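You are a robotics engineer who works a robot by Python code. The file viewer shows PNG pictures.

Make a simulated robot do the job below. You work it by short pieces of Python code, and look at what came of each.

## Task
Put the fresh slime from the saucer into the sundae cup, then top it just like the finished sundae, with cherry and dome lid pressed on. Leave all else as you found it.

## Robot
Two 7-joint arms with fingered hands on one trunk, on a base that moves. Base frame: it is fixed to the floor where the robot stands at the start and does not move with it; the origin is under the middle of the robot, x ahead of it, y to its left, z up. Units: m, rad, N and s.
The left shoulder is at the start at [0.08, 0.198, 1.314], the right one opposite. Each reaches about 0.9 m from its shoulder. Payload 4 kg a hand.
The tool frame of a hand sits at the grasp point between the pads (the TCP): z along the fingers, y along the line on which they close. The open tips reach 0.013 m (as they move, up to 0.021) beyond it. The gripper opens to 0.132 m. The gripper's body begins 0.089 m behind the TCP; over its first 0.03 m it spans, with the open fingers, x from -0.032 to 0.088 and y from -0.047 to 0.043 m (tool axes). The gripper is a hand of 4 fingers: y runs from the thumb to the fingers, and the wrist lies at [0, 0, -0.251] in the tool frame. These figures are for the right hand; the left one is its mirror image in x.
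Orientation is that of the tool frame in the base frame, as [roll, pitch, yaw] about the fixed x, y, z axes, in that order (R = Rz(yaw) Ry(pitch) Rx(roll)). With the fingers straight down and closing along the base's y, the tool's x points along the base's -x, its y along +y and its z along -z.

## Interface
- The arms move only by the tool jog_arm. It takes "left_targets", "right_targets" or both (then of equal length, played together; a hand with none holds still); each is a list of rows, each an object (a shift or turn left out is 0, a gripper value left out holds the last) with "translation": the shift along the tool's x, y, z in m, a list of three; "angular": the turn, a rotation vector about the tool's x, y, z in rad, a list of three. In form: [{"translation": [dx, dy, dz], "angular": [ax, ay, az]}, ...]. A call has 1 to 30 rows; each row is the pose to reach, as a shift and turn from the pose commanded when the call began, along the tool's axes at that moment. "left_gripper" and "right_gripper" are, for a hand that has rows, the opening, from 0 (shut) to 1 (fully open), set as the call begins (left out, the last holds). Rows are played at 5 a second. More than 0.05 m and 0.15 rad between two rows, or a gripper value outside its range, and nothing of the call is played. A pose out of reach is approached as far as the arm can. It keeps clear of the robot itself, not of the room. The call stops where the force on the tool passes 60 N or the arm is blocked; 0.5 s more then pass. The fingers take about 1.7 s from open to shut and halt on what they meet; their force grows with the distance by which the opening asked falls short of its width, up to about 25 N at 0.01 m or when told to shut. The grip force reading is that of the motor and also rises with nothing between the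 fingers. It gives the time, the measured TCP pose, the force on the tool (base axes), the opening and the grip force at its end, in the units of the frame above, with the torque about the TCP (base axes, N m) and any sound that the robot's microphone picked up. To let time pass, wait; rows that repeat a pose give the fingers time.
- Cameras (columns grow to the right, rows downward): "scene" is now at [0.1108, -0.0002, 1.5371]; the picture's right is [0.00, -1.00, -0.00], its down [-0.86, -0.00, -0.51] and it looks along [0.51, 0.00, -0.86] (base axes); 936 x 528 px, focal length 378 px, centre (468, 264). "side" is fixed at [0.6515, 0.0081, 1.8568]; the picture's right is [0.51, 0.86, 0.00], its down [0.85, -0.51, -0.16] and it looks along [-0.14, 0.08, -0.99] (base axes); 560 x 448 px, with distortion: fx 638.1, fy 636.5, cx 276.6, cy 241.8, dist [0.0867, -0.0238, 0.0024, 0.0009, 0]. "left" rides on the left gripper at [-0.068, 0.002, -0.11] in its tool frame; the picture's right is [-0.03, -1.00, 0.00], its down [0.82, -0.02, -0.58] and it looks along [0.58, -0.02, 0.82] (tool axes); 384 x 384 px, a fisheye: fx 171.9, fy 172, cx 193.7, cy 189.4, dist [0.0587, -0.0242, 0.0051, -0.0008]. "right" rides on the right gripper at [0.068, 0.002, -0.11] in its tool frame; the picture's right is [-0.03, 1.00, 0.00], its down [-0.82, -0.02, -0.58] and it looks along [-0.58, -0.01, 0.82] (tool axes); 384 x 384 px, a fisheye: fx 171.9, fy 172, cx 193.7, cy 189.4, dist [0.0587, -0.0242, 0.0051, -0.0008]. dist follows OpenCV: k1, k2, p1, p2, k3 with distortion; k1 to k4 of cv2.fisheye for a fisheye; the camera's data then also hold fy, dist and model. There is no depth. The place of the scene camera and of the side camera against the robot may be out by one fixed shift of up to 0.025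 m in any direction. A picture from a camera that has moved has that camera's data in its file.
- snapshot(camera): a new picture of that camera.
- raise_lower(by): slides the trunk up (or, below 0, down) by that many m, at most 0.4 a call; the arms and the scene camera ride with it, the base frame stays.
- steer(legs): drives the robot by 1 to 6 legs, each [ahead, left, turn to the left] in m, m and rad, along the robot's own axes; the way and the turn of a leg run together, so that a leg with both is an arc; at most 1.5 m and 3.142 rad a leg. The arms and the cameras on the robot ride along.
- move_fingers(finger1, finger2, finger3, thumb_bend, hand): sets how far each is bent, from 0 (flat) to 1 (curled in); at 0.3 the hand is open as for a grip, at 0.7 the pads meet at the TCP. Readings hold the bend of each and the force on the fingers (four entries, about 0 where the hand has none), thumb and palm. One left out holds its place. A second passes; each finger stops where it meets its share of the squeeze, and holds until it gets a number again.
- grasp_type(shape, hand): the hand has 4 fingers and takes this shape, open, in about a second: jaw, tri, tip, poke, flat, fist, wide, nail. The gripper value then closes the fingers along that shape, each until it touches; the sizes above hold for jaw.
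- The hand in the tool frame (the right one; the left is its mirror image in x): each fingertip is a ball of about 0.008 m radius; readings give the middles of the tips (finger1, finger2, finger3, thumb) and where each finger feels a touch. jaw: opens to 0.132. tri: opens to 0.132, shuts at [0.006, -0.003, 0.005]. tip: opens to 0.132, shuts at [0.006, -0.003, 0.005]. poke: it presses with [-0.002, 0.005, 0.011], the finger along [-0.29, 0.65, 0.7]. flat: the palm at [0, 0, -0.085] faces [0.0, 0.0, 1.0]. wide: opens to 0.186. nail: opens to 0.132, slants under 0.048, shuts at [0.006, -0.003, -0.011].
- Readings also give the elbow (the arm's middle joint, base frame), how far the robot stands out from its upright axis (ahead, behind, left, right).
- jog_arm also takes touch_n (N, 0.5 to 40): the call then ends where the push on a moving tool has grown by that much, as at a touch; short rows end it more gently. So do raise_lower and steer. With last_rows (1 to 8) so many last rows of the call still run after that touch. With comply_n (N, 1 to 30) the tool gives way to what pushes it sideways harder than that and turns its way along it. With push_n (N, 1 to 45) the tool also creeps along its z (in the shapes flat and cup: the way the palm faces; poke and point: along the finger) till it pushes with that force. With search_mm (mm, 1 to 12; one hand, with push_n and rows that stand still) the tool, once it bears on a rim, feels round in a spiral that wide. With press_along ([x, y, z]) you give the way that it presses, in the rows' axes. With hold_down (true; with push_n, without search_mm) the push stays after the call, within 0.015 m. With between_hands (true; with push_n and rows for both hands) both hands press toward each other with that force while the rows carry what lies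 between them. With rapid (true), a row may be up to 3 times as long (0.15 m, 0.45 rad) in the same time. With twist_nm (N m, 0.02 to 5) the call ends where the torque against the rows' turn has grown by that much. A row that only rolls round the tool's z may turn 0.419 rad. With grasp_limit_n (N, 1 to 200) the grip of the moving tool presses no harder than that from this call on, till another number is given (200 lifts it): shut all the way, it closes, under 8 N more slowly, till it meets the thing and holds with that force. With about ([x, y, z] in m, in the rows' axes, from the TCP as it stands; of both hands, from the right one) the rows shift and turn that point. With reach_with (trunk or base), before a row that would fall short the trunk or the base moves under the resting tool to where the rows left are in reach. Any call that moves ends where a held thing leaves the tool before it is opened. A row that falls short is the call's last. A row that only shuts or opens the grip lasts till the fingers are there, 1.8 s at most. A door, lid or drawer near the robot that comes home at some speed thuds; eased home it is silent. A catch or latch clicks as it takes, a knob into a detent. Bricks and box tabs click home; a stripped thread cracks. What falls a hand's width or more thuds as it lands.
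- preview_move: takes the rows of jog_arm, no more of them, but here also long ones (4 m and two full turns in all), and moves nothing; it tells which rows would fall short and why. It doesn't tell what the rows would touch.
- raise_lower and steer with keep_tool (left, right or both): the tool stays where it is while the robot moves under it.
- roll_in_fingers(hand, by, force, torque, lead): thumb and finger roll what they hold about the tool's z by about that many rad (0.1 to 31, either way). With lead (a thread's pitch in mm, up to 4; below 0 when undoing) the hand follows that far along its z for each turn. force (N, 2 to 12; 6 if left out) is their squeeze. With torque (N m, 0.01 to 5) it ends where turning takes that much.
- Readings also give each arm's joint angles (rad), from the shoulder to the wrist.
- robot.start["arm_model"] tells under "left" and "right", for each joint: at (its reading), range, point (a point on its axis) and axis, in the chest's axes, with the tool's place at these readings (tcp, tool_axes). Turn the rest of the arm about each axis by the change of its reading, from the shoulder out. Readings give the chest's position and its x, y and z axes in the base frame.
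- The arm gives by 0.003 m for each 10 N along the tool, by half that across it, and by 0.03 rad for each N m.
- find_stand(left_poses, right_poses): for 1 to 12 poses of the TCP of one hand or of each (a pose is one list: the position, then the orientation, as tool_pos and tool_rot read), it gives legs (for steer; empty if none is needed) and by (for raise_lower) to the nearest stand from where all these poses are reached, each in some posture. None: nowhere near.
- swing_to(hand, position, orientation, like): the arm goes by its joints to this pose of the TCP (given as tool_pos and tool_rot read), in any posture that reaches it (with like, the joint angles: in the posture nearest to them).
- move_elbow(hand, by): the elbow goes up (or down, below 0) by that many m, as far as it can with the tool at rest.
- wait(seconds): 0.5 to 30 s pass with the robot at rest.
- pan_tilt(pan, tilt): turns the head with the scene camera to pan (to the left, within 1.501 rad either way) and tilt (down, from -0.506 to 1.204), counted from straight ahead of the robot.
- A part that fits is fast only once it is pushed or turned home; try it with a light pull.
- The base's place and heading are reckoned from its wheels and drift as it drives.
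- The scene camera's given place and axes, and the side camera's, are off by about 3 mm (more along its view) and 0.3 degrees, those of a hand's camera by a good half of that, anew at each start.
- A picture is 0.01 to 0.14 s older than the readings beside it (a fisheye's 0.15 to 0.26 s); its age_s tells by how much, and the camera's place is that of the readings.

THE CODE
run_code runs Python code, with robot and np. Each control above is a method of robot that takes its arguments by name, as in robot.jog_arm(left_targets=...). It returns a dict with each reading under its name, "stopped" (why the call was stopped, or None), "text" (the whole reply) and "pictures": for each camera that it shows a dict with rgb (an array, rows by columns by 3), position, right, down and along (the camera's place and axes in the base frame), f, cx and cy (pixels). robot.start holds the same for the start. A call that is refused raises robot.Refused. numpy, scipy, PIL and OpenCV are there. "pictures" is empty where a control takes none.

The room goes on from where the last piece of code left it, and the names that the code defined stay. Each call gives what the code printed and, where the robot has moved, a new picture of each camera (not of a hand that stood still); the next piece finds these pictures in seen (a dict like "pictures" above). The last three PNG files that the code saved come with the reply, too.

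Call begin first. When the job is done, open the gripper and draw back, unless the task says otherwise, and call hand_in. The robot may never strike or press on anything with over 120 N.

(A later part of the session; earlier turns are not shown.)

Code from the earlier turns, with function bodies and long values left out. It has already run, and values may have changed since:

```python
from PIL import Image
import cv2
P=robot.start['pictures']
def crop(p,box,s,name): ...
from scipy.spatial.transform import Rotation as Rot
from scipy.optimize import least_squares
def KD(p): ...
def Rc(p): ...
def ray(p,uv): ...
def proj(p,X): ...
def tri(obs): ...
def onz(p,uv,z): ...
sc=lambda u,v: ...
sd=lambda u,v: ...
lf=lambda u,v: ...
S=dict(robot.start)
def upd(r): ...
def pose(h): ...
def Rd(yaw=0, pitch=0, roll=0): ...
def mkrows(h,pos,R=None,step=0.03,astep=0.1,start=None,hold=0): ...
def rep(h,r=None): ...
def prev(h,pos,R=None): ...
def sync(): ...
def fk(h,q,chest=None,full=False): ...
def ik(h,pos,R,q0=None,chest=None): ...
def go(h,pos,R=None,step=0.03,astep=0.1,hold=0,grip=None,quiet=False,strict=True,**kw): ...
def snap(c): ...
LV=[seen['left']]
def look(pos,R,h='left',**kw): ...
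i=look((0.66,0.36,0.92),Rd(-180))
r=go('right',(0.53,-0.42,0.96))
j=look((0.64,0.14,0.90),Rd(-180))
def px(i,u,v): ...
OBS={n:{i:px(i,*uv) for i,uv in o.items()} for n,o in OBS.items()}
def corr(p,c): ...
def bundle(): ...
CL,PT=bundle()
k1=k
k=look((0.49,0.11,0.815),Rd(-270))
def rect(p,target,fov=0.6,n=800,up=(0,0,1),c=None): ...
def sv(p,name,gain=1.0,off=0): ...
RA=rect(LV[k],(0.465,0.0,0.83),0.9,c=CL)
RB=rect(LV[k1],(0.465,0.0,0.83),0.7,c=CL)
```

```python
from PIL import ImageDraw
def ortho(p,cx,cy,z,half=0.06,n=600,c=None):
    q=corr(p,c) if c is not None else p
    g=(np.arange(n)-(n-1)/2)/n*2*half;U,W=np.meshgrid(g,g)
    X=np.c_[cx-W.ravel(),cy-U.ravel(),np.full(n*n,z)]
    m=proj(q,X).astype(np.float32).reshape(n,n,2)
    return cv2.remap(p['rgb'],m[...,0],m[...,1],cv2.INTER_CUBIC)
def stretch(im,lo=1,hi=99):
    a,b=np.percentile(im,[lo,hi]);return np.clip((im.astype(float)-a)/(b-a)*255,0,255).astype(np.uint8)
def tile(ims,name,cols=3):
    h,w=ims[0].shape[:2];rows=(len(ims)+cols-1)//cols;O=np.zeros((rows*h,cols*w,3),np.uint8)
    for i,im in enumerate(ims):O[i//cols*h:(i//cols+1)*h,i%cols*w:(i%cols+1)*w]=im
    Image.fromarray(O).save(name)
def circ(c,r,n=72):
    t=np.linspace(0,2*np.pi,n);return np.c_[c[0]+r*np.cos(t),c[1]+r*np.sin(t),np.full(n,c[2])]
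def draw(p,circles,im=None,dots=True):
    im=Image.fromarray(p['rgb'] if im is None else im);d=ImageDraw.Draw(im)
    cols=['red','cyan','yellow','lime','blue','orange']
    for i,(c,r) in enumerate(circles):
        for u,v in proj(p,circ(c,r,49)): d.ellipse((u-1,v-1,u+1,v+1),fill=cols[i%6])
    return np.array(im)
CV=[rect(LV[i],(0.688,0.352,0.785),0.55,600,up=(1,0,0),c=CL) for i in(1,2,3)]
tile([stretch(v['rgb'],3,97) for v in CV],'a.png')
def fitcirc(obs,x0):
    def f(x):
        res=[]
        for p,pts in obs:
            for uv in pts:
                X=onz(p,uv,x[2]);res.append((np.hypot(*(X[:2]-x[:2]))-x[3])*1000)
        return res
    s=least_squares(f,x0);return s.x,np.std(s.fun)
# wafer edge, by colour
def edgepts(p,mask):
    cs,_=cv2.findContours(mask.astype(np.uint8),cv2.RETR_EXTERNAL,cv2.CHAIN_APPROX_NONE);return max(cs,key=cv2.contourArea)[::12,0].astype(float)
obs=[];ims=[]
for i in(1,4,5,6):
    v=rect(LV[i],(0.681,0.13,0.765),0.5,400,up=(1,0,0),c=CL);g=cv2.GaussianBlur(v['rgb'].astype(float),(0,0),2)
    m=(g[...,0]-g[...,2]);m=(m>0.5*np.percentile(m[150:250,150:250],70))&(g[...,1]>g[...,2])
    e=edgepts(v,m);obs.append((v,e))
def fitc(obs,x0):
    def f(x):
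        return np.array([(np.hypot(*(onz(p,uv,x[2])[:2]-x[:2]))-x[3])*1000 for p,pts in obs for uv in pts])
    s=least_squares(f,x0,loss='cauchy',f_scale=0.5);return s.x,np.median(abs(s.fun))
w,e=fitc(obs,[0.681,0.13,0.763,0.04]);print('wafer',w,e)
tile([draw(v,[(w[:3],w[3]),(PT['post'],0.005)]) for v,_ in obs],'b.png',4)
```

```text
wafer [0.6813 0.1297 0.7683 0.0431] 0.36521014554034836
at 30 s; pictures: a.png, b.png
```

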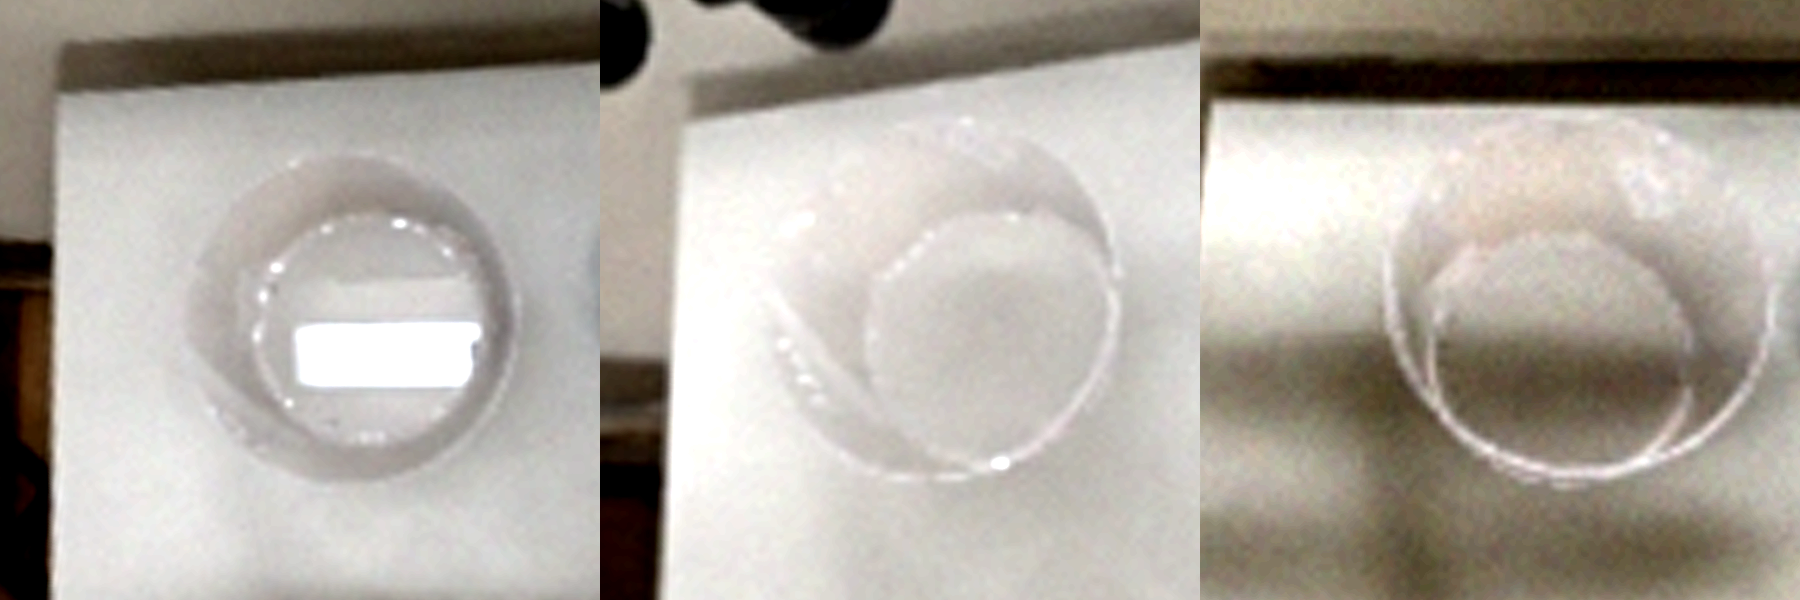

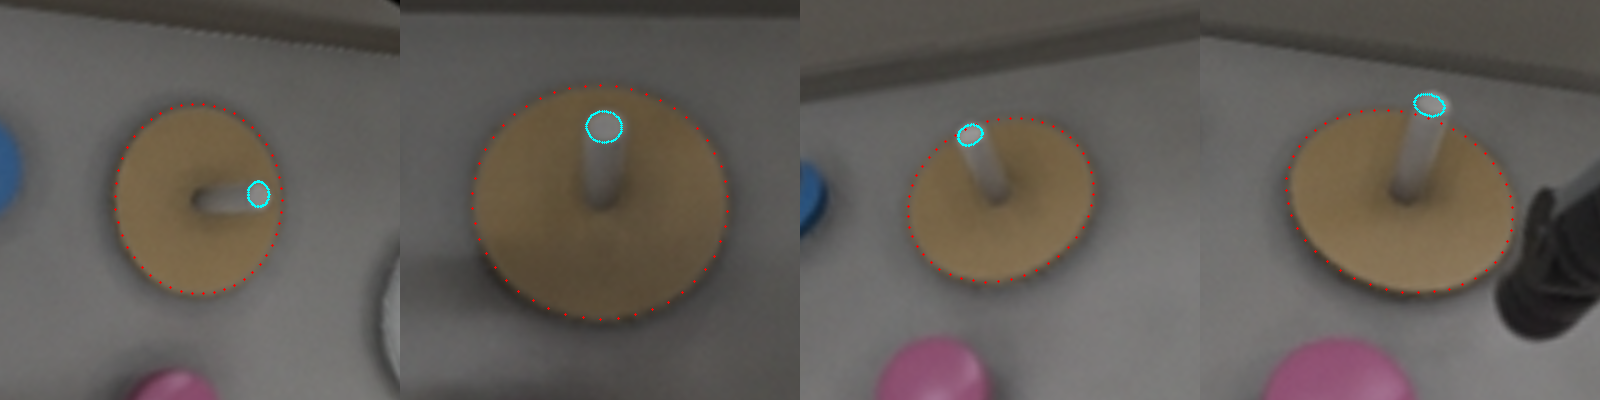

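```python
rim=[[(187,310),(240,192),(295,162),(350,153),(420,168),(480,215),(515,290),(510,355),(470,425),(400,472),(340,482),(270,463),(215,410)],
[(1118,270),(1113,330),(1090,390),(1050,438),(1000,463),(950,476),(900,478),(850,462),(800,412),(770,330),(780,240),(850,155),(940,118),(1040,137),(1090,185)],
[(1387,280),(1400,350),(1440,412),(1500,458),(1570,473),(1650,460),(1720,415),(1765,345),(1775,290),(1750,200),(1700,150),(1580,115),(1470,142),(1410,200)]]
bot=[[(258,330),(264,295),(277,267),(327,228),(400,223),(440,233),(290,403),(368,438)],[(870,330),(885,280),(930,235),(1015,217),(1060,222),(875,390),(920,447)],[(1432,370),(1440,315),(1470,262),(1560,232),(1640,262),(1690,330),(1688,400),(1660,448)]]
mk=lambda L:[(CV[i],np.array(L[i],float)-[600*i,0]) for i in range(3)]
cr,e=fitc(mk(rim),[0.688,0.352,0.8,0.04]);print('rim',cr,e)
cb,e=fitc(mk(bot),[0.688,0.352,0.76,0.03]);print('bot',cb,e)
tile([draw(v,[(cr[:3],cr[3]),(cb[:3],cb[3])],stretch(v['rgb'],3,97)) for v in CV],'a.png')
go('left',(0.49,0.11,0.90))
go('left',(0.57,0.08,0.92),Rd(-240))
k=look((0.61,0.03,0.86),Rd(-240))
SV=[rect(LV[i],(0.62,-0.02,0.775),0.55,500,up=(0,0,1),c=CL) for i in(1,4,5,6,k)]
tile([stretch(v['rgb'],0.5,99.5) for v in SV],'b.png')
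```

```text
rim [0.6825 0.335  0.8105 0.0428] 0.47269737101826925
bot [0.6811 0.3343 0.7637 0.0345] 0.41747922883569877
left pos [0.4859 0.1074 0.901 ] rot [-3.141 -0.001 -1.571] F [0.7, 0.0, -0.6] T [0.03, 0.01, -0.01] w 0.132 gf 0.0 ff [0.1, 0.0, 0.1, 0.1, 0.0, 0.0] stop None
left pos [0.5686 0.0793 0.92  ] rot [-3.137  0.002 -1.043] F [-0.1, 0.6, -0.4] T [-0.03, 0.01, -0.01] w 0.132 gf 0.0 ff [0.0, 0.0, 0.0, 0.0, 0.0, 0.0] stop None
left pos [0.6101 0.0303 0.8588] rot [-3.14   0.004 -1.045] F [-0.5, 0.0, -0.2] T [-0.03, -0.02, -0.02] w 0.132 gf 0.0 ff [0.0, 0.1, 0.0, 0.1, 0.0, 0.1] stop None
at 35 s; pictures: scene, left, side, a.png, b.png
```

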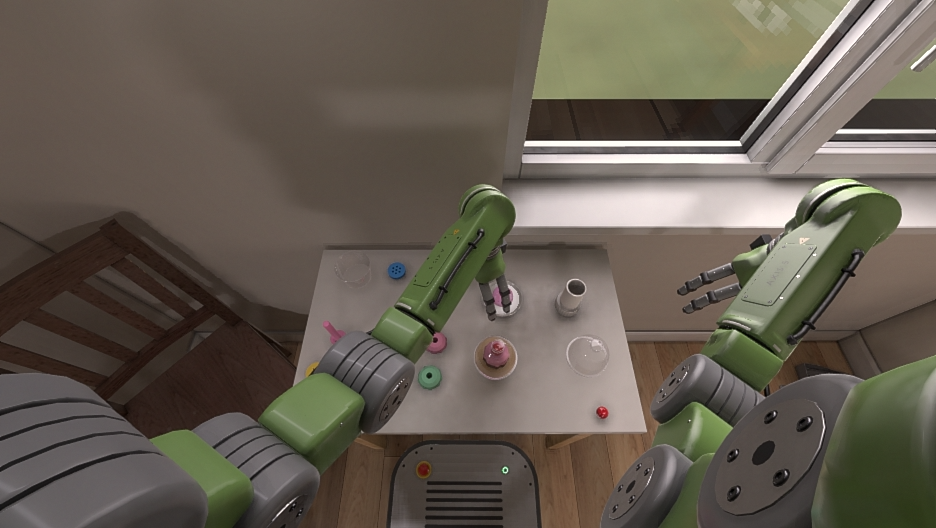

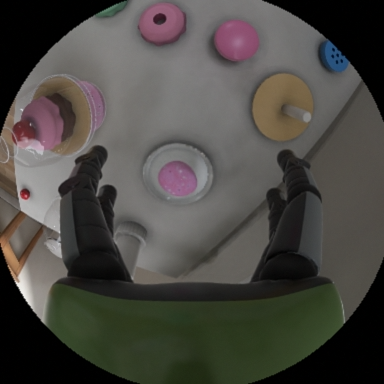

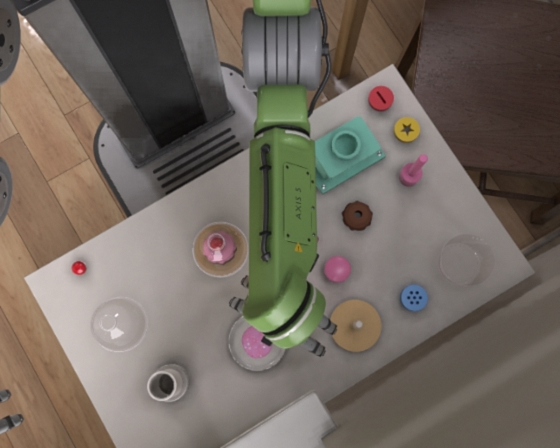

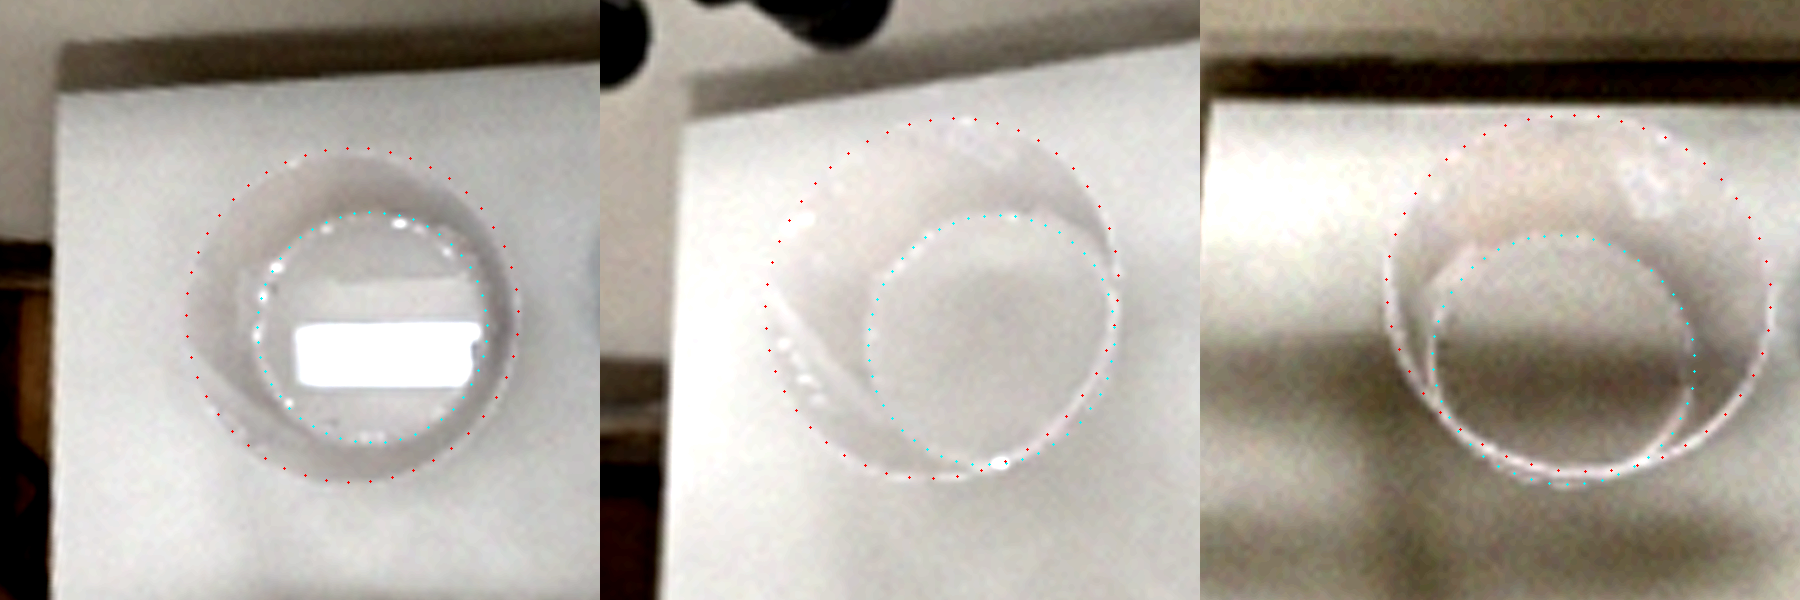

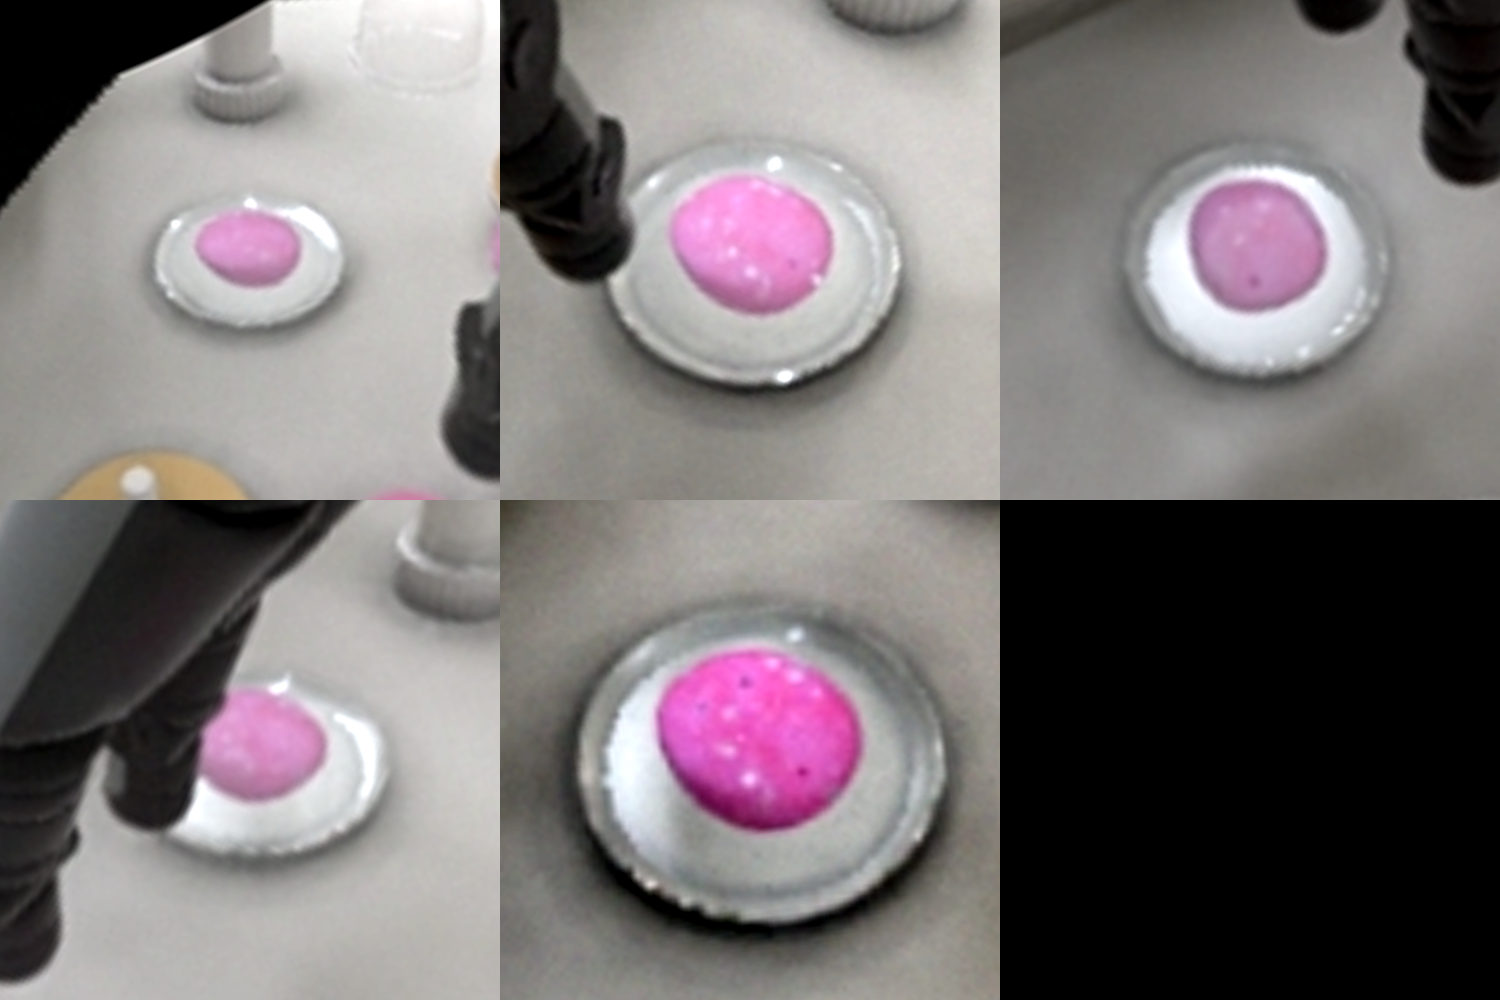

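```python
def pinkmask(im):
    g=cv2.GaussianBlur(im.astype(float),(0,0),1.5);m=(g[...,0]+g[...,2])/2-g[...,1]
    n=im.shape[0];return m>0.5*np.percentile(m[n//2-20:n//2+20,n//2-20:n//2+20],60)
def fitell(obs,x0):
    def f(x):
        res=[];M=np.diag(1/x[3:6])@Rot.from_euler('z',-x[6]).as_matrix()
        for p,pts in obs:
            for uv in pts:
                o,d=ray(p,uv);o=M@(o-x[:3]);d=M@d;d/=np.linalg.norm(d);res.append((np.linalg.norm(o-d*(o@d))-1)*np.mean(x[3:6])*1000)
        return np.array(res)
    s=least_squares(f,x0,loss='cauchy',f_scale=0.7);return s.x,np.median(abs(s.fun))
obs=[(v,edgepts(v,pinkmask(v['rgb']))) for v in [SV[0],SV[1],SV[2],SV[4]]]
sl,e=fitell(obs,[0.62,-0.02,0.775,0.026,0.024,0.012,0]);print('slime',sl,e)
sr,e=fitc([(SV[1],np.array([(610,290),(660,358),(755,388),(850,355),(900,270),(870,180),(755,140),(660,170)])-[500,0]),(SV[4],np.array([(578,760),(630,870),(760,922),(890,875),(945,760),(890,645),(760,602),(635,645)])-[500,500]),(SV[0],[(152,262),(245,328),(347,260),(255,195)]),(SV[2],np.array([(1125,260),(1255,378),(1392,260),(1255,143)])-[1000,0])],[0.62,-0.02,0.77,0.05]);print('saucer',sr,e)
tile([stretch(ortho(LV[i],0.62,-0.02,0.775,0.07,500,CL)) for i in(4,5,k)],'a.png')
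tile([ortho(P['side'],0.6265,-0.0137,0.795,0.07,500),ortho(seen['side'],0.6265,-0.0137,0.795,0.07,500)],'b.png')
```

```text
slime [ 0.6276 -0.0657  0.7877  0.0199 -0.0031 -0.0167  0.    ] 1.1458454128793629e-13
saucer [ 0.6208 -0.0288  0.7625  0.0501] 0.745993042082907
at 35 s; pictures: a.png, b.png
```

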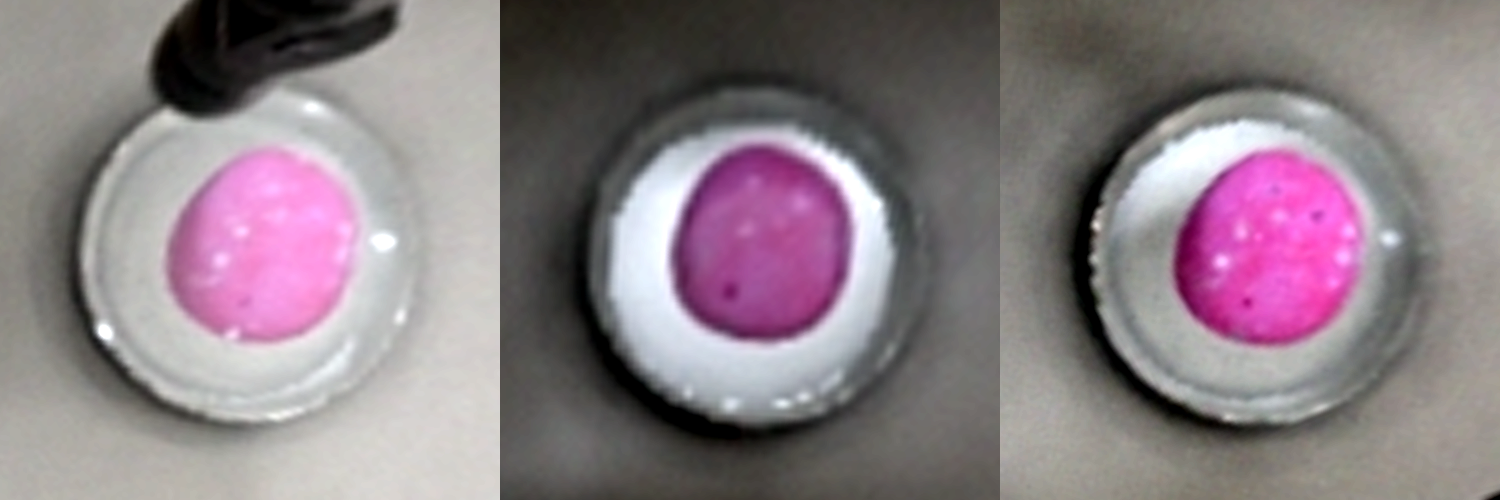

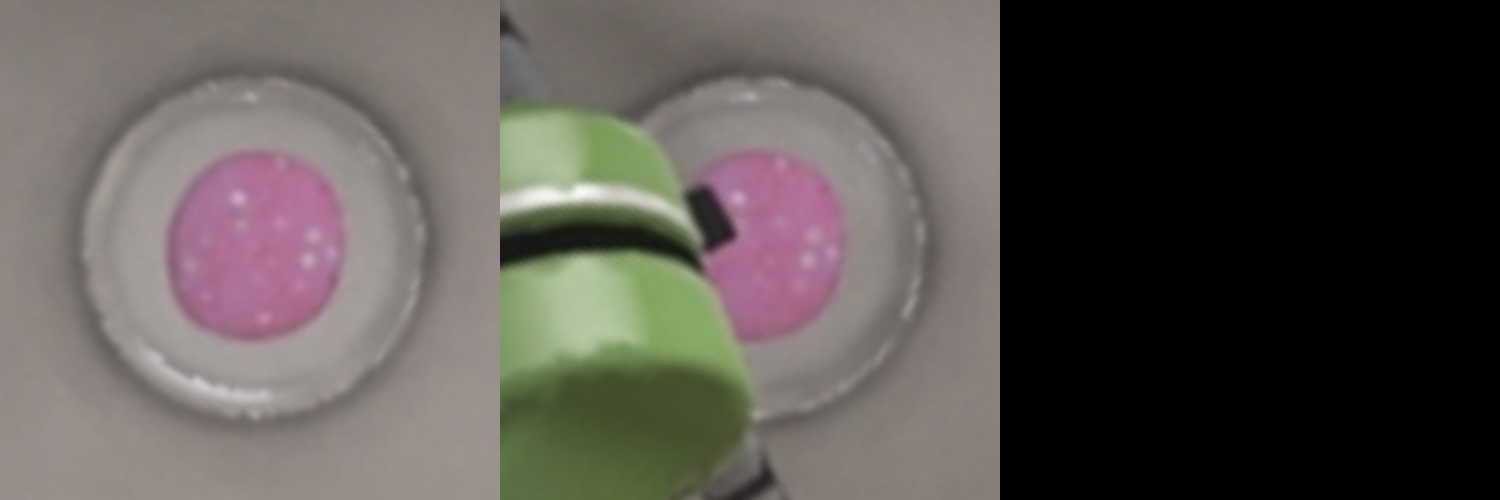

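```python
def fitell(obs,x0):
    rays=[ray(p,uv) for p,pts in obs for uv in pts];O=np.array([r[0] for r in rays]);D=np.array([r[1] for r in rays])
    def f(x):
        M=np.diag(1/x[3:6])@Rot.from_euler('z',-x[6]).as_matrix()
        o=(O-x[:3])@M.T;d=D@M.T;d/=np.linalg.norm(d,axis=1)[:,None]
        return (np.linalg.norm(np.cross(o,d),axis=1)-1)*20
    s=least_squares(f,x0,loss='soft_l1',f_scale=0.7,x_scale=[.01]*6+[1],bounds=([-9,-9,0,.005,.005,.005,-9],[9,9,2,.05,.05,.05,9]));return s.x,np.median(abs(s.fun))
sl,e=fitell(obs,[0.62,-0.02,0.775,0.026,0.024,0.012,0]);print('slime',sl,e)
# model sundae heights
for n,v,pts in [('RA',RA,dict(wl=(232,462),wr=(582,462),wf=(405,562),bot=(410,703),brownf=(405,500),pinkf=(410,425))),('RB',RB,dict(wl=(215,455),wr=(598,455),wf=(410,600),cherry=(406,268),ctop=(406,214),knobtop=(408,138),bot=(405,705)))]:
    for a,uv in pts.items():
        o,d=ray(v,uv);print(n,a,[ (o+d*(y-o[1])/d[1]).round(4).tolist() for y in (0.0,0.02,0.043)])
v5=rect(LV[5],(0.465,0.0,0.83),0.8,800,up=(1,0,0),c=CL);v8=rect(LV[k],(0.465,0.0,0.83),0.8,800,c=CL)
tile([stretch(v5['rgb']),stretch(v8['rgb'])],'a.png',2)
```

```text
slime [ 0.6206 -0.0244  0.7752  0.0269  0.0243  0.0076 -0.4748] 0.5488532937325408
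RA wl [[0.5065, 0.0, 0.8152], [0.5042, 0.02, 0.8278], [0.5015, 0.043, 0.8424]]
RA wr [[0.4169, 0.0, 0.8083], [0.4248, 0.02, 0.8217], [0.4339, 0.043, 0.8372]]
RA wf [[0.4635, 0.0, 0.7795], [0.4661, 0.02, 0.7962], [0.469, 0.043, 0.8155]]
RA bot [[0.4618, 0.0, 0.7246], [0.4646, 0.02, 0.7476], [0.4677, 0.043, 0.7741]]
RA brownf [[0.4636, 0.0, 0.8001], [0.4661, 0.02, 0.8145], [0.4691, 0.043, 0.831]]
RA pinkf [[0.4624, -0.0, 0.8226], [0.4651, 0.02, 0.8345], [0.4682, 0.043, 0.8481]]
RB wl [[0.5064, 0.0, 0.8201], [0.5053, 0.02, 0.8395], [0.504, 0.043, 0.8619]]
RB wr [[0.4163, 0.0, 0.8042], [0.4254, 0.02, 0.8255], [0.4359, 0.043, 0.8499]]
RB wf [[0.4622, 0.0, 0.7583], [0.4661, 0.02, 0.7847], [0.4706, 0.043, 0.8152]]
RB cherry [[0.4637, 0.0, 0.865], [0.4674, 0.02, 0.8793], [0.4717, 0.043, 0.8958]]
RB ctop [[0.4637, 0.0, 0.8775], [0.4675, 0.02, 0.8904], [0.4717, 0.043, 0.9053]]
RB knobtop [[0.4634, 0.0, 0.8936], [0.4672, 0.02, 0.9047], [0.4715, 0.043, 0.9174]]
RB bot [[0.4634, 0.0, 0.7087], [0.4671, 0.02, 0.7408], [0.4714, 0.043, 0.7777]]
at 35 s; pictures: a.png
```

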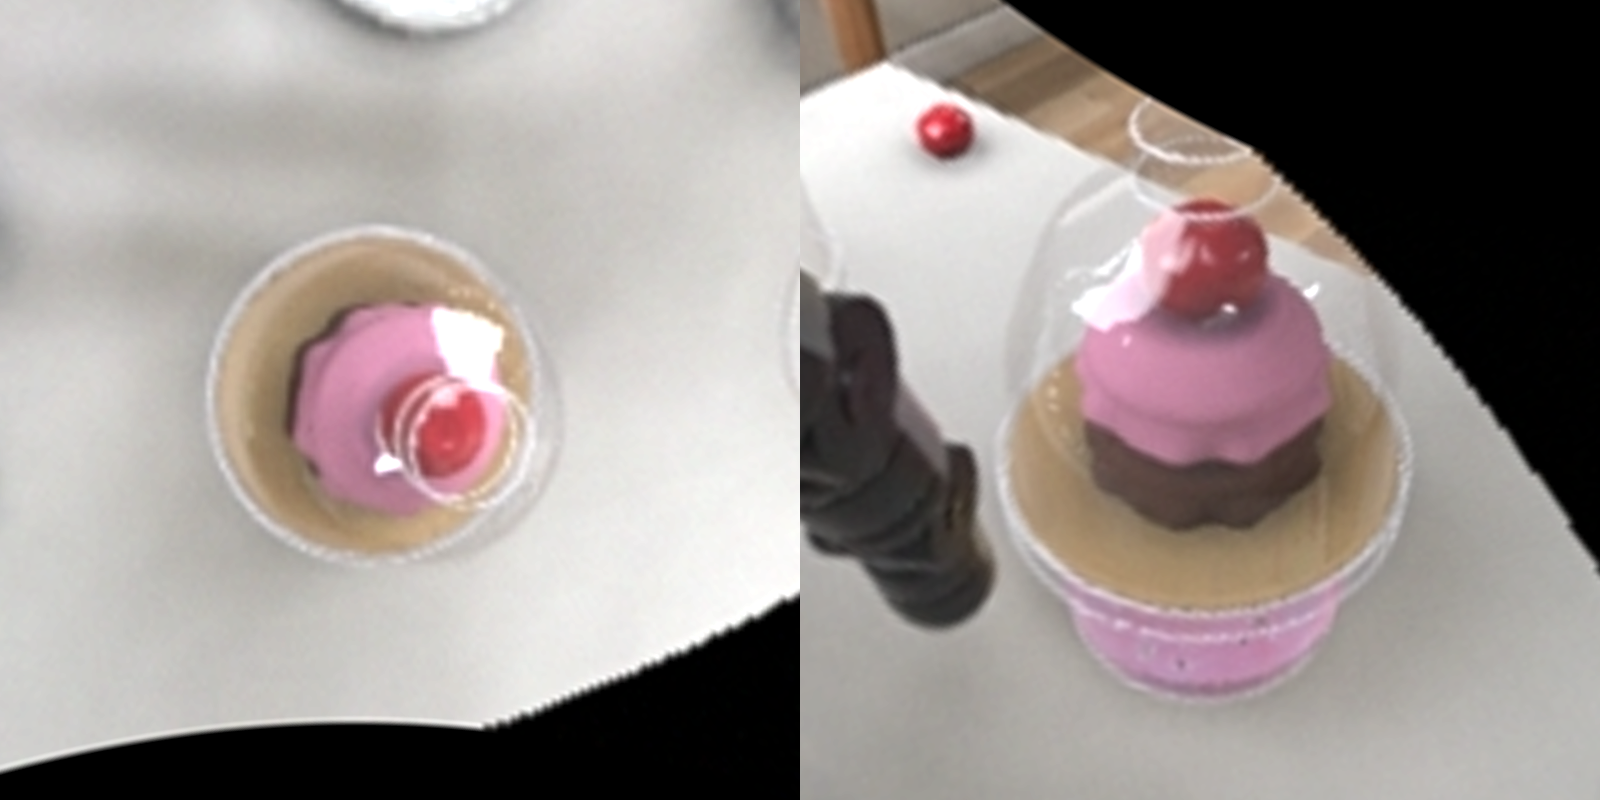

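```python
def grip(h,g,n=2,**kw):
    z=dict(translation=[0,0,0],angular=[0,0,0])
    r=upd(robot.jog_arm(**{h+'_targets':[z]*n,h+'_gripper':g},**kw));return r
go('left',(0.62,-0.0244,0.86),Rd(-200))
for g in(0.7,0.55,0.45,0.35,0.25,0.15,0.08,0.0,0.42):
    r=grip('left',g,3);print(g,r['left_gripper_width'],r['left_grip_force'],np.array(r['left_fingertips']).tolist(),r['clock'])
```

```text
left pos [ 0.6199 -0.0258  0.86  ] rot [-3.139  0.005 -0.344] F [-0.5, -0.4, 0.8] T [0.05, 0.0, 0.04] w 0.132 gf 0.0 ff [0.0, 0.0, 0.0, 0.0, 0.1, 0.1] stop None
0.7 0.0899 0.1 [[-0.0179, 0.0539, 0.0052], [0.0184, 0.0544, 0.005], [0.0183, -0.054, 0.0047], [-0.0186, -0.054, 0.0052]] 38.3
0.55 0.0712 0.1 [[-0.0184, 0.0439, 0.0051], [0.0187, 0.0438, 0.005], [0.0176, -0.0417, 0.0047], [-0.0179, -0.0444, 0.0049]] 39.8
0.45 0.0589 0.1 [[-0.0182, 0.0371, 0.005], [0.0176, 0.0371, 0.0049], [0.0184, -0.037, 0.0047], [-0.0178, -0.0371, 0.0061]] 41.0
0.35 0.0468 0.1 [[-0.0179, 0.0313, 0.005], [0.0178, 0.0308, 0.0055], [0.0185, -0.0315, 0.0046], [-0.0178, -0.0315, 0.0055]] 42.2
0.25 0.0318 0.0 [[-0.0182, 0.0242, 0.0058], [0.0184, 0.0242, 0.0058], [0.0173, -0.0238, 0.006], [-0.0179, -0.0243, 0.005]] 43.7
0.15 0.0195 0.0 [[-0.0184, 0.0171, 0.0048], [0.0178, 0.0174, 0.0049], [0.018, -0.0168, 0.0053], [-0.0176, -0.0174, 0.0041]] 44.9
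0.08 0.0097 0.1 [[-0.0187, 0.0126, 0.0049], [0.0178, 0.0134, 0.0051], [0.0179, -0.0137, 0.0051], [-0.0183, -0.0135, 0.0049]] 46.3
0.0 0.0 25.0 [[-0.0184, 0.005, 0.0039], [0.0178, 0.005, 0.0045], [0.0185, -0.0053, 0.0041], [-0.0182, -0.005, 0.0035]] 47.4
0.42 0.0553 0.0 [[-0.018, 0.0346, 0.0055], [0.0183, 0.0349, 0.0051], [0.0178, -0.0362, 0.0047], [-0.0181, -0.0356, 0.005]] 48.8
at 49 s; pictures: scene, left, side
```

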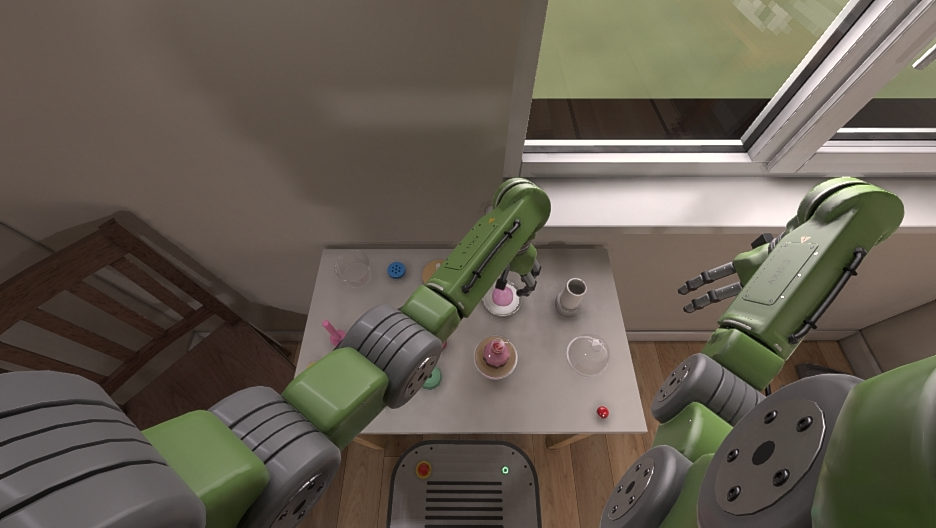

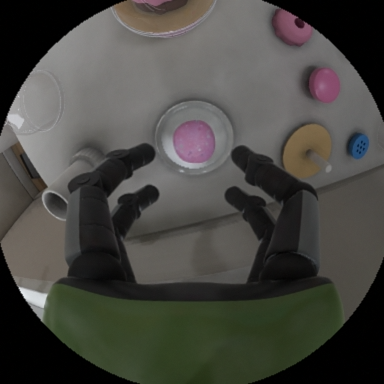

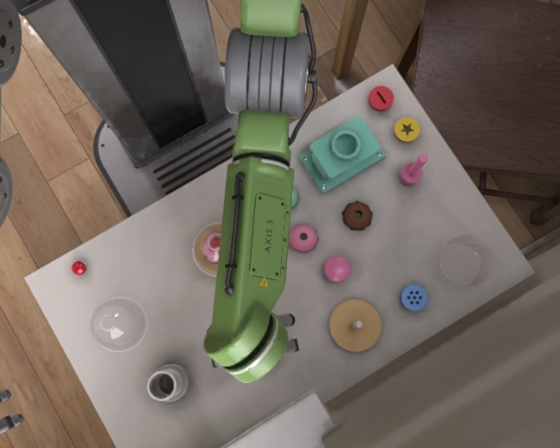

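```python
p=snap('left');LV.append(p);k9=len(LV)-1
def tips(h):
    X,R=pose(h);return X+R.apply(np.array(S[h+'_fingertips']))
def overlay(p,box,s,balls=(),circles=(),c=None,name='a.png',gain=1.5):
    q=corr(p,c) if c is not None else p
    im=Image.fromarray(np.clip(p['rgb']*gain,0,255).astype(np.uint8)).crop(box);im=im.resize((im.width*s,im.height*s),Image.BICUBIC);d=ImageDraw.Draw(im)
    T=lambda uv:(uv+.5-np.array(box[:2]))*s-.5
    for X,r in balls:
        a=X-q['position'];a/=np.linalg.norm(a);e1=np.cross(a,[0.1,0.2,1]);e1/=np.linalg.norm(e1);e2=np.cross(a,e1);t=np.linspace(0,2*np.pi,33)
        for u,v in T(proj(q,X+r*(np.outer(np.cos(t),e1)+np.outer(np.sin(t),e2)))): d.ellipse((u-1,v-1,u+1,v+1),fill='yellow')
    cols=['red','cyan','lime','blue','orange']
    for i,(cc,r) in enumerate(circles):
        for u,v in T(proj(q,circ(cc,r,49))): d.ellipse((u-1,v-1,u+1,v+1),fill=cols[i%5])
    im.save(name);return np.array(im)
overlay(p,(110,80,280,230),7,[(t,0.008) for t in tips('left')],[((0.6206,-0.0244,0.775),0.026),((0.6206,-0.0244,0.77),0.048)],CL);
```

```text
at 49 s; pictures: a.png
```

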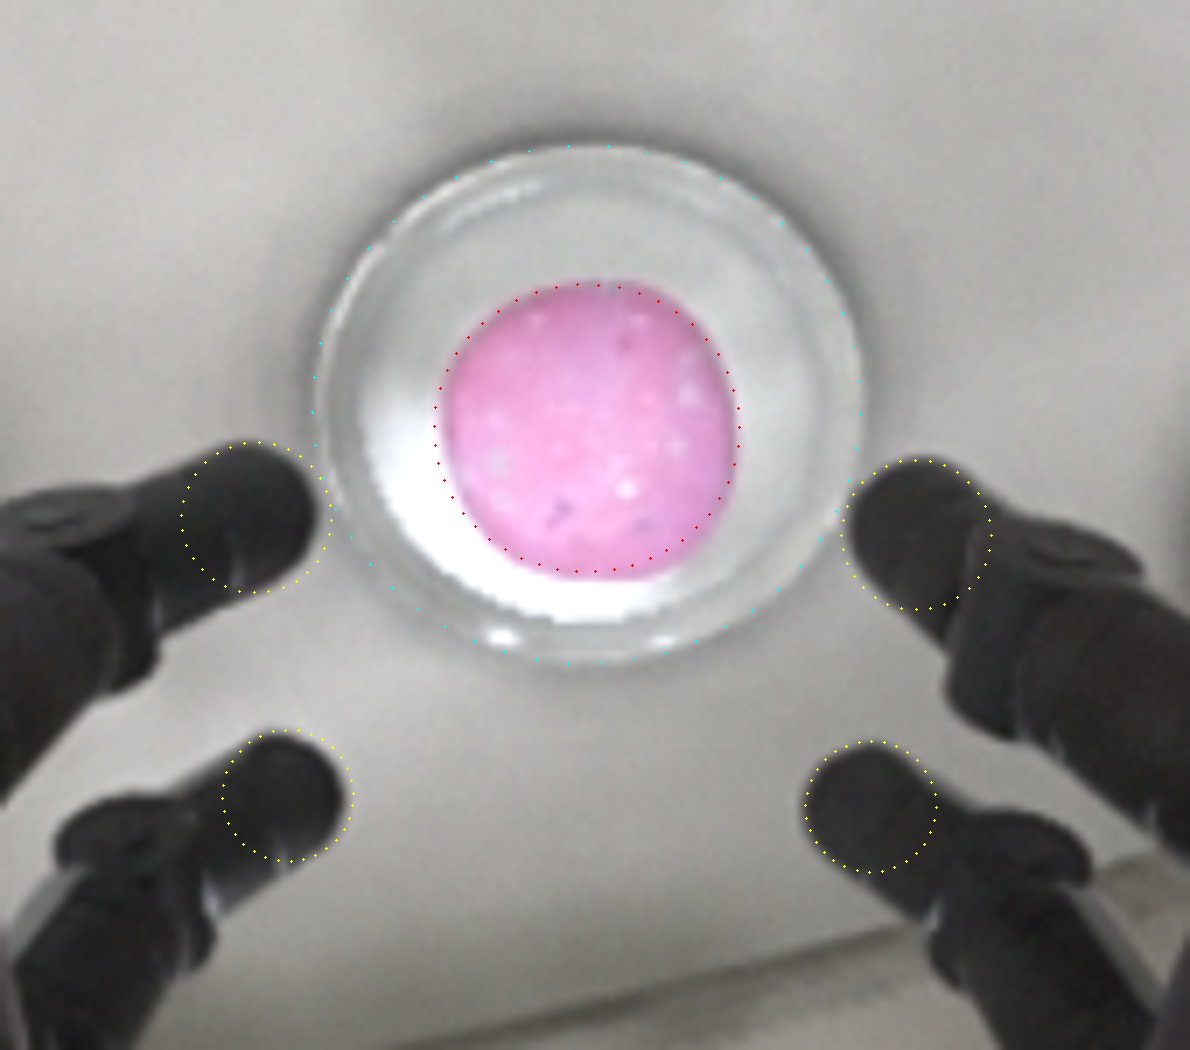

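```python
go('left',(0.6208,-0.0236,0.80),grip=0.39)
r=go('left',(0.6208,-0.0236,0.774),step=0.003,touch_n=2)
print(r['text'])
```

```text
left pos [ 0.6207 -0.0216  0.801 ] rot [-3.14   0.006 -0.348] F [-0.1, -0.7, -0.4] T [-0.01, 0.01, -0.04] w 0.0513 gf 0.1 ff [0.0, 0.0, 0.0, 0.0, 0.0, 0.0] stop None
left pos [ 0.6207 -0.0239  0.7821] rot [ 3.141  0.002 -0.35 ] F [0.5, 0.9, 1.1] T [-0.04, -0.06, 0.01] w 0.0513 gf 0.0 ff [0.1, 1.0, 0.1, 0.0, 0.1, 0.0] stop stopped in row 9 (left hand): the force on the tool changed by as much as was asked; the commanded pose now lies on the row's line, as far along as the tool got
clock: 52.0
left_tool_pos: [0.6207, -0.0239, 0.7821]
left_tool_rot: [3.141, 0.002, -0.35]
left_wrist_force: [0.5, 0.9, 1.1]
left_ft_torque: [-0.04, -0.06, 0.01]
left_gripper_width: 0.0513
left_grip_force: 0.0
left_shape: jaw
left_bend: [0.55, 0.55, 0.55, 0.55]
left_finger forces: [0.1, 1.0, 0.1, 0.0, 0.1, 0.0]
left_fingertips: [[-0.0181, 0.0345, 0.0053], [0.0179, 0.0329, 0.0048], [0.0183, -0.0322, 0.0047], [-0.0185, -0.0333, 0.0045]]
left_touch: [-, [0.0232, 0.0371, 0.0111], -, -]
left_joint angles: [-0.611, 0.419, 0.346, 0.604, 0.49, -1.634, -0.817]
left_elbow: [0.3803, 0.1451, 1.1327]
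right_tool_pos: [0.529, -0.4203, 0.9596]
right_tool_rot: [3.141, -0.002, 3.137]
right_wrist_force: [-0.8, -0.1, -0.2]
right_ft_torque: [-0.01, 0.0, -0.01]
right_gripper_width: 0.1318
right_grip_force: 0.1
right_shape: jaw
right_bend: [0.3, 0.3, 0.3, 0.3]
right_finger forces: [0.1, 0.0, 0.0, 0.1, 0.1, 0.1]
right_fingertips: [[0.0185, 0.0741, 0.0047], [-0.0171, 0.0735, 0.0045], [-0.0183, -0.0736, 0.0053], [0.0175, -0.0743, 0.0045]]
right_joint angles: [0.731, -0.099, 0.958, 1.094, 2.119, 2.55, -0.183]
right_elbow: [0.3065, -0.2167, 1.1302]
left joints allow a turn about the tool's z of: [2.094, -3.84]
trunk travel left (down, up): [-0.791, 0.049]
robot x, y, heading: [0.1295, 0.0669, -0.003]
stands out: [0.553, 0.275, 0.29, 0.57]
chest position: [0.1307, 0.0663, 1.3811]
chest axes: [[1.0, -0.0028, -0.0021], [0.0028, 1.0, 0.0015], [0.0021, -0.0015, 1.0]]
head pan, tilt: [0.003, 1.04]
stops so far: 1
stopped in row 9 (left hand): the force on the tool changed by as much as was asked; the commanded pose now lies on the row's line, as far along as the tool got
at 52 s; pictures: scene, left, side
```

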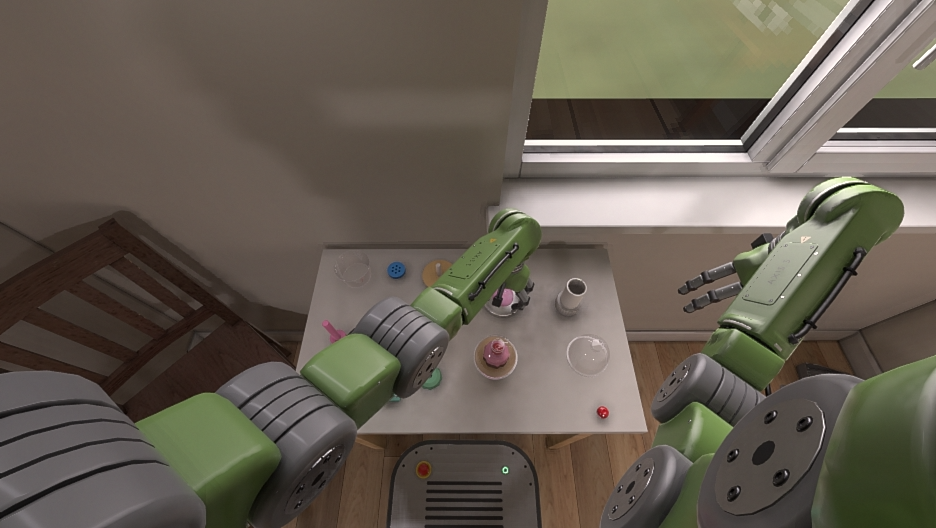

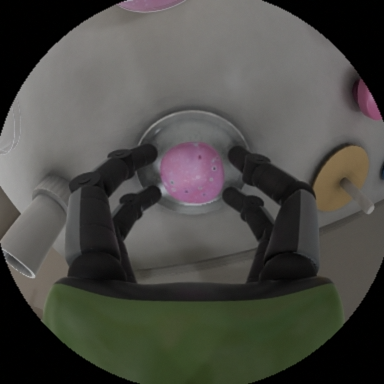

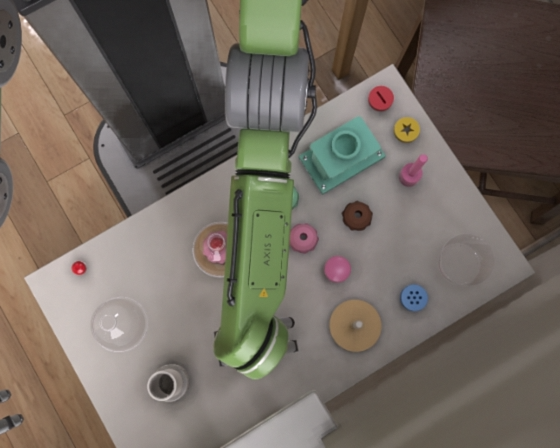

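```python
r=grip('left',0.31,3);rep('left')
r=go('left',(0.6207,-0.0240,0.772),Rd(-200),step=0.002,touch_n=2.5)
print(r.get('left_touch'),r['left_fingertips'])
p=snap('left');overlay(p,(110,80,280,230),6,[(t,0.008) for t in tips('left')],[],CL);
```

```text
left pos [ 0.6205 -0.0239  0.7817] rot [-3.14   0.002 -0.349] F [-0.5, 1.1, -0.8] T [-0.01, 0.01, -0.01] w 0.0422 gf 0.0 ff [0.0, 0.1, 0.0, 0.1, 0.0, 0.0] stop None
left pos [ 0.6217 -0.0248  0.7783] rot [-3.14   0.002 -0.349] F [-0.6, 0.2, 0.6] T [0.0, -0.02, 0.0] w 0.0417 gf 0.0 ff [0.0, 0.4, 0.0, 0.0, 0.0, 0.0] stop stopped in row 4 (left hand): the force on the tool changed by as much as was asked; the commanded pose now lies on the row's line, as far along as the tool got
[None, [0.0202, 0.0277, 0.0137], None, None] [[-0.0182, 0.0281, 0.0052], [0.0181, 0.0277, 0.005], [0.0182, -0.028, 0.005], [-0.0179, -0.0288, 0.005]]
at 54 s; pictures: scene, left, side, a.png
```

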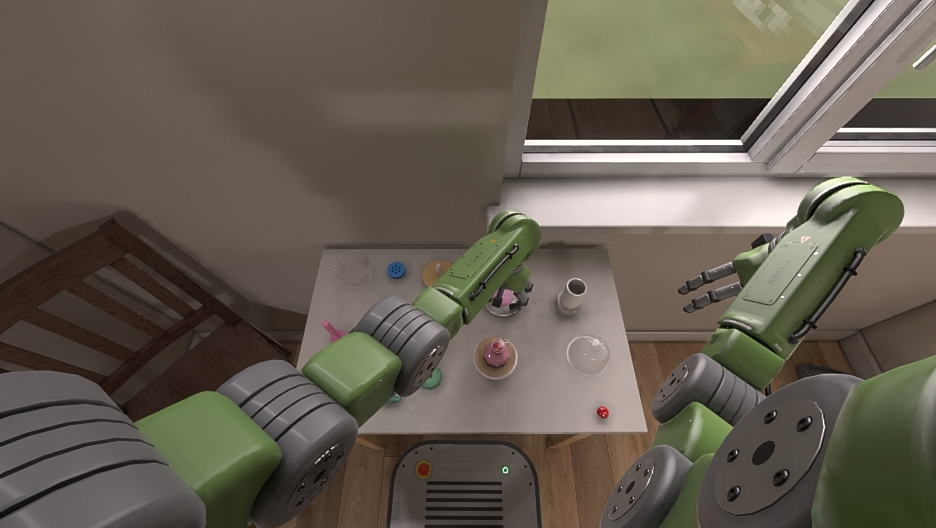

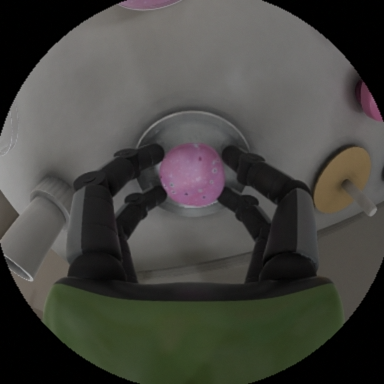

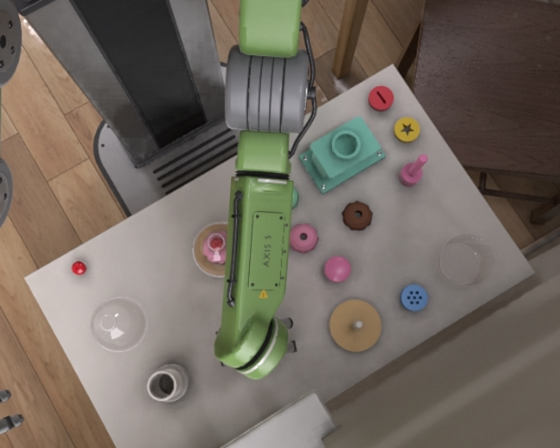

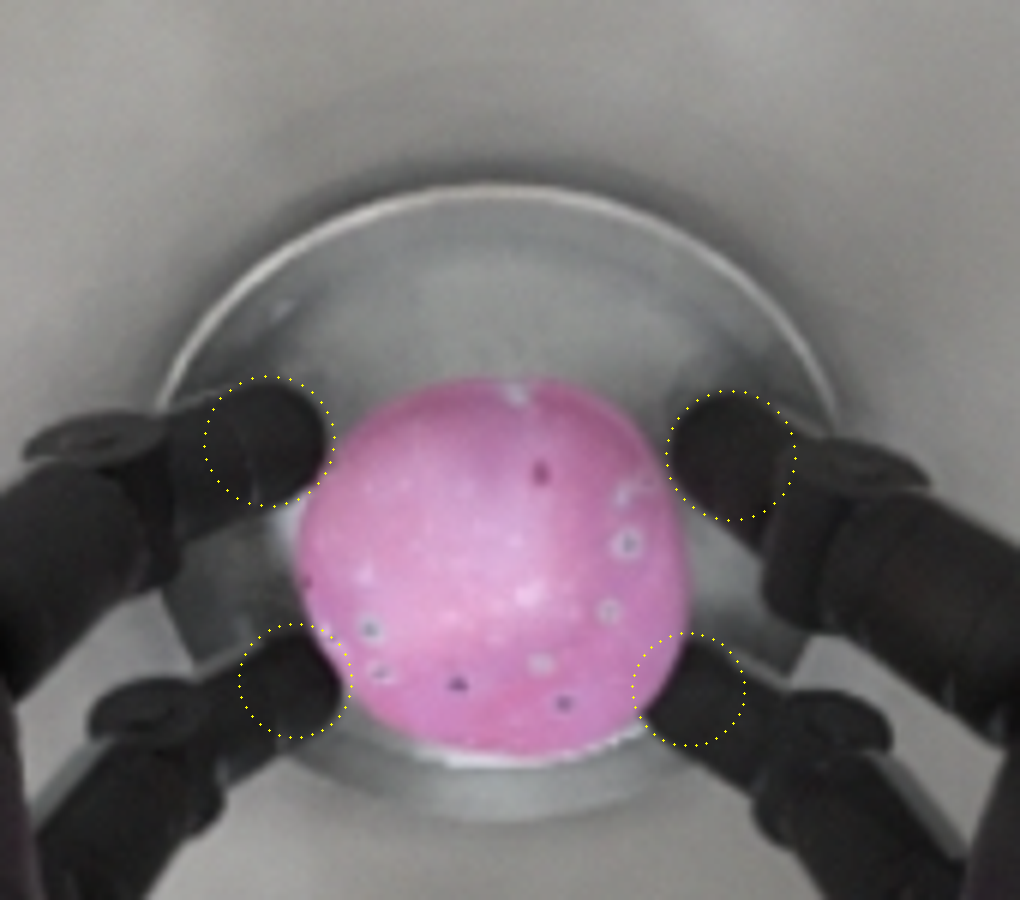

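```python
go('left',(0.6212,-0.0246,0.7790),Rd(-200),quiet=True)
r=grip('left',0.17,3,grasp_limit_n=4);rep('left');print(r.get('left_touch'),r['left_fingertips'])
p=snap('left');overlay(p,(110,80,280,230),6,[(t,0.008) for t in tips('left')],[],CL);
```

```text
left pos [ 0.6189 -0.024   0.7779] rot [-3.14   0.002 -0.349] F [0.1, 0.6, -0.3] T [0.02, -0.01, 0.01] w 0.0229 gf 2.8 ff [0.1, 0.0, 0.0, 0.0, 0.1, 0.0] stop None
None [[-0.0184, 0.0172, 0.0045], [0.0182, 0.0161, 0.0038], [0.018, -0.016, 0.004], [-0.0182, -0.0184, 0.0033]]
at 56 s; pictures: scene, left, side, a.png
```

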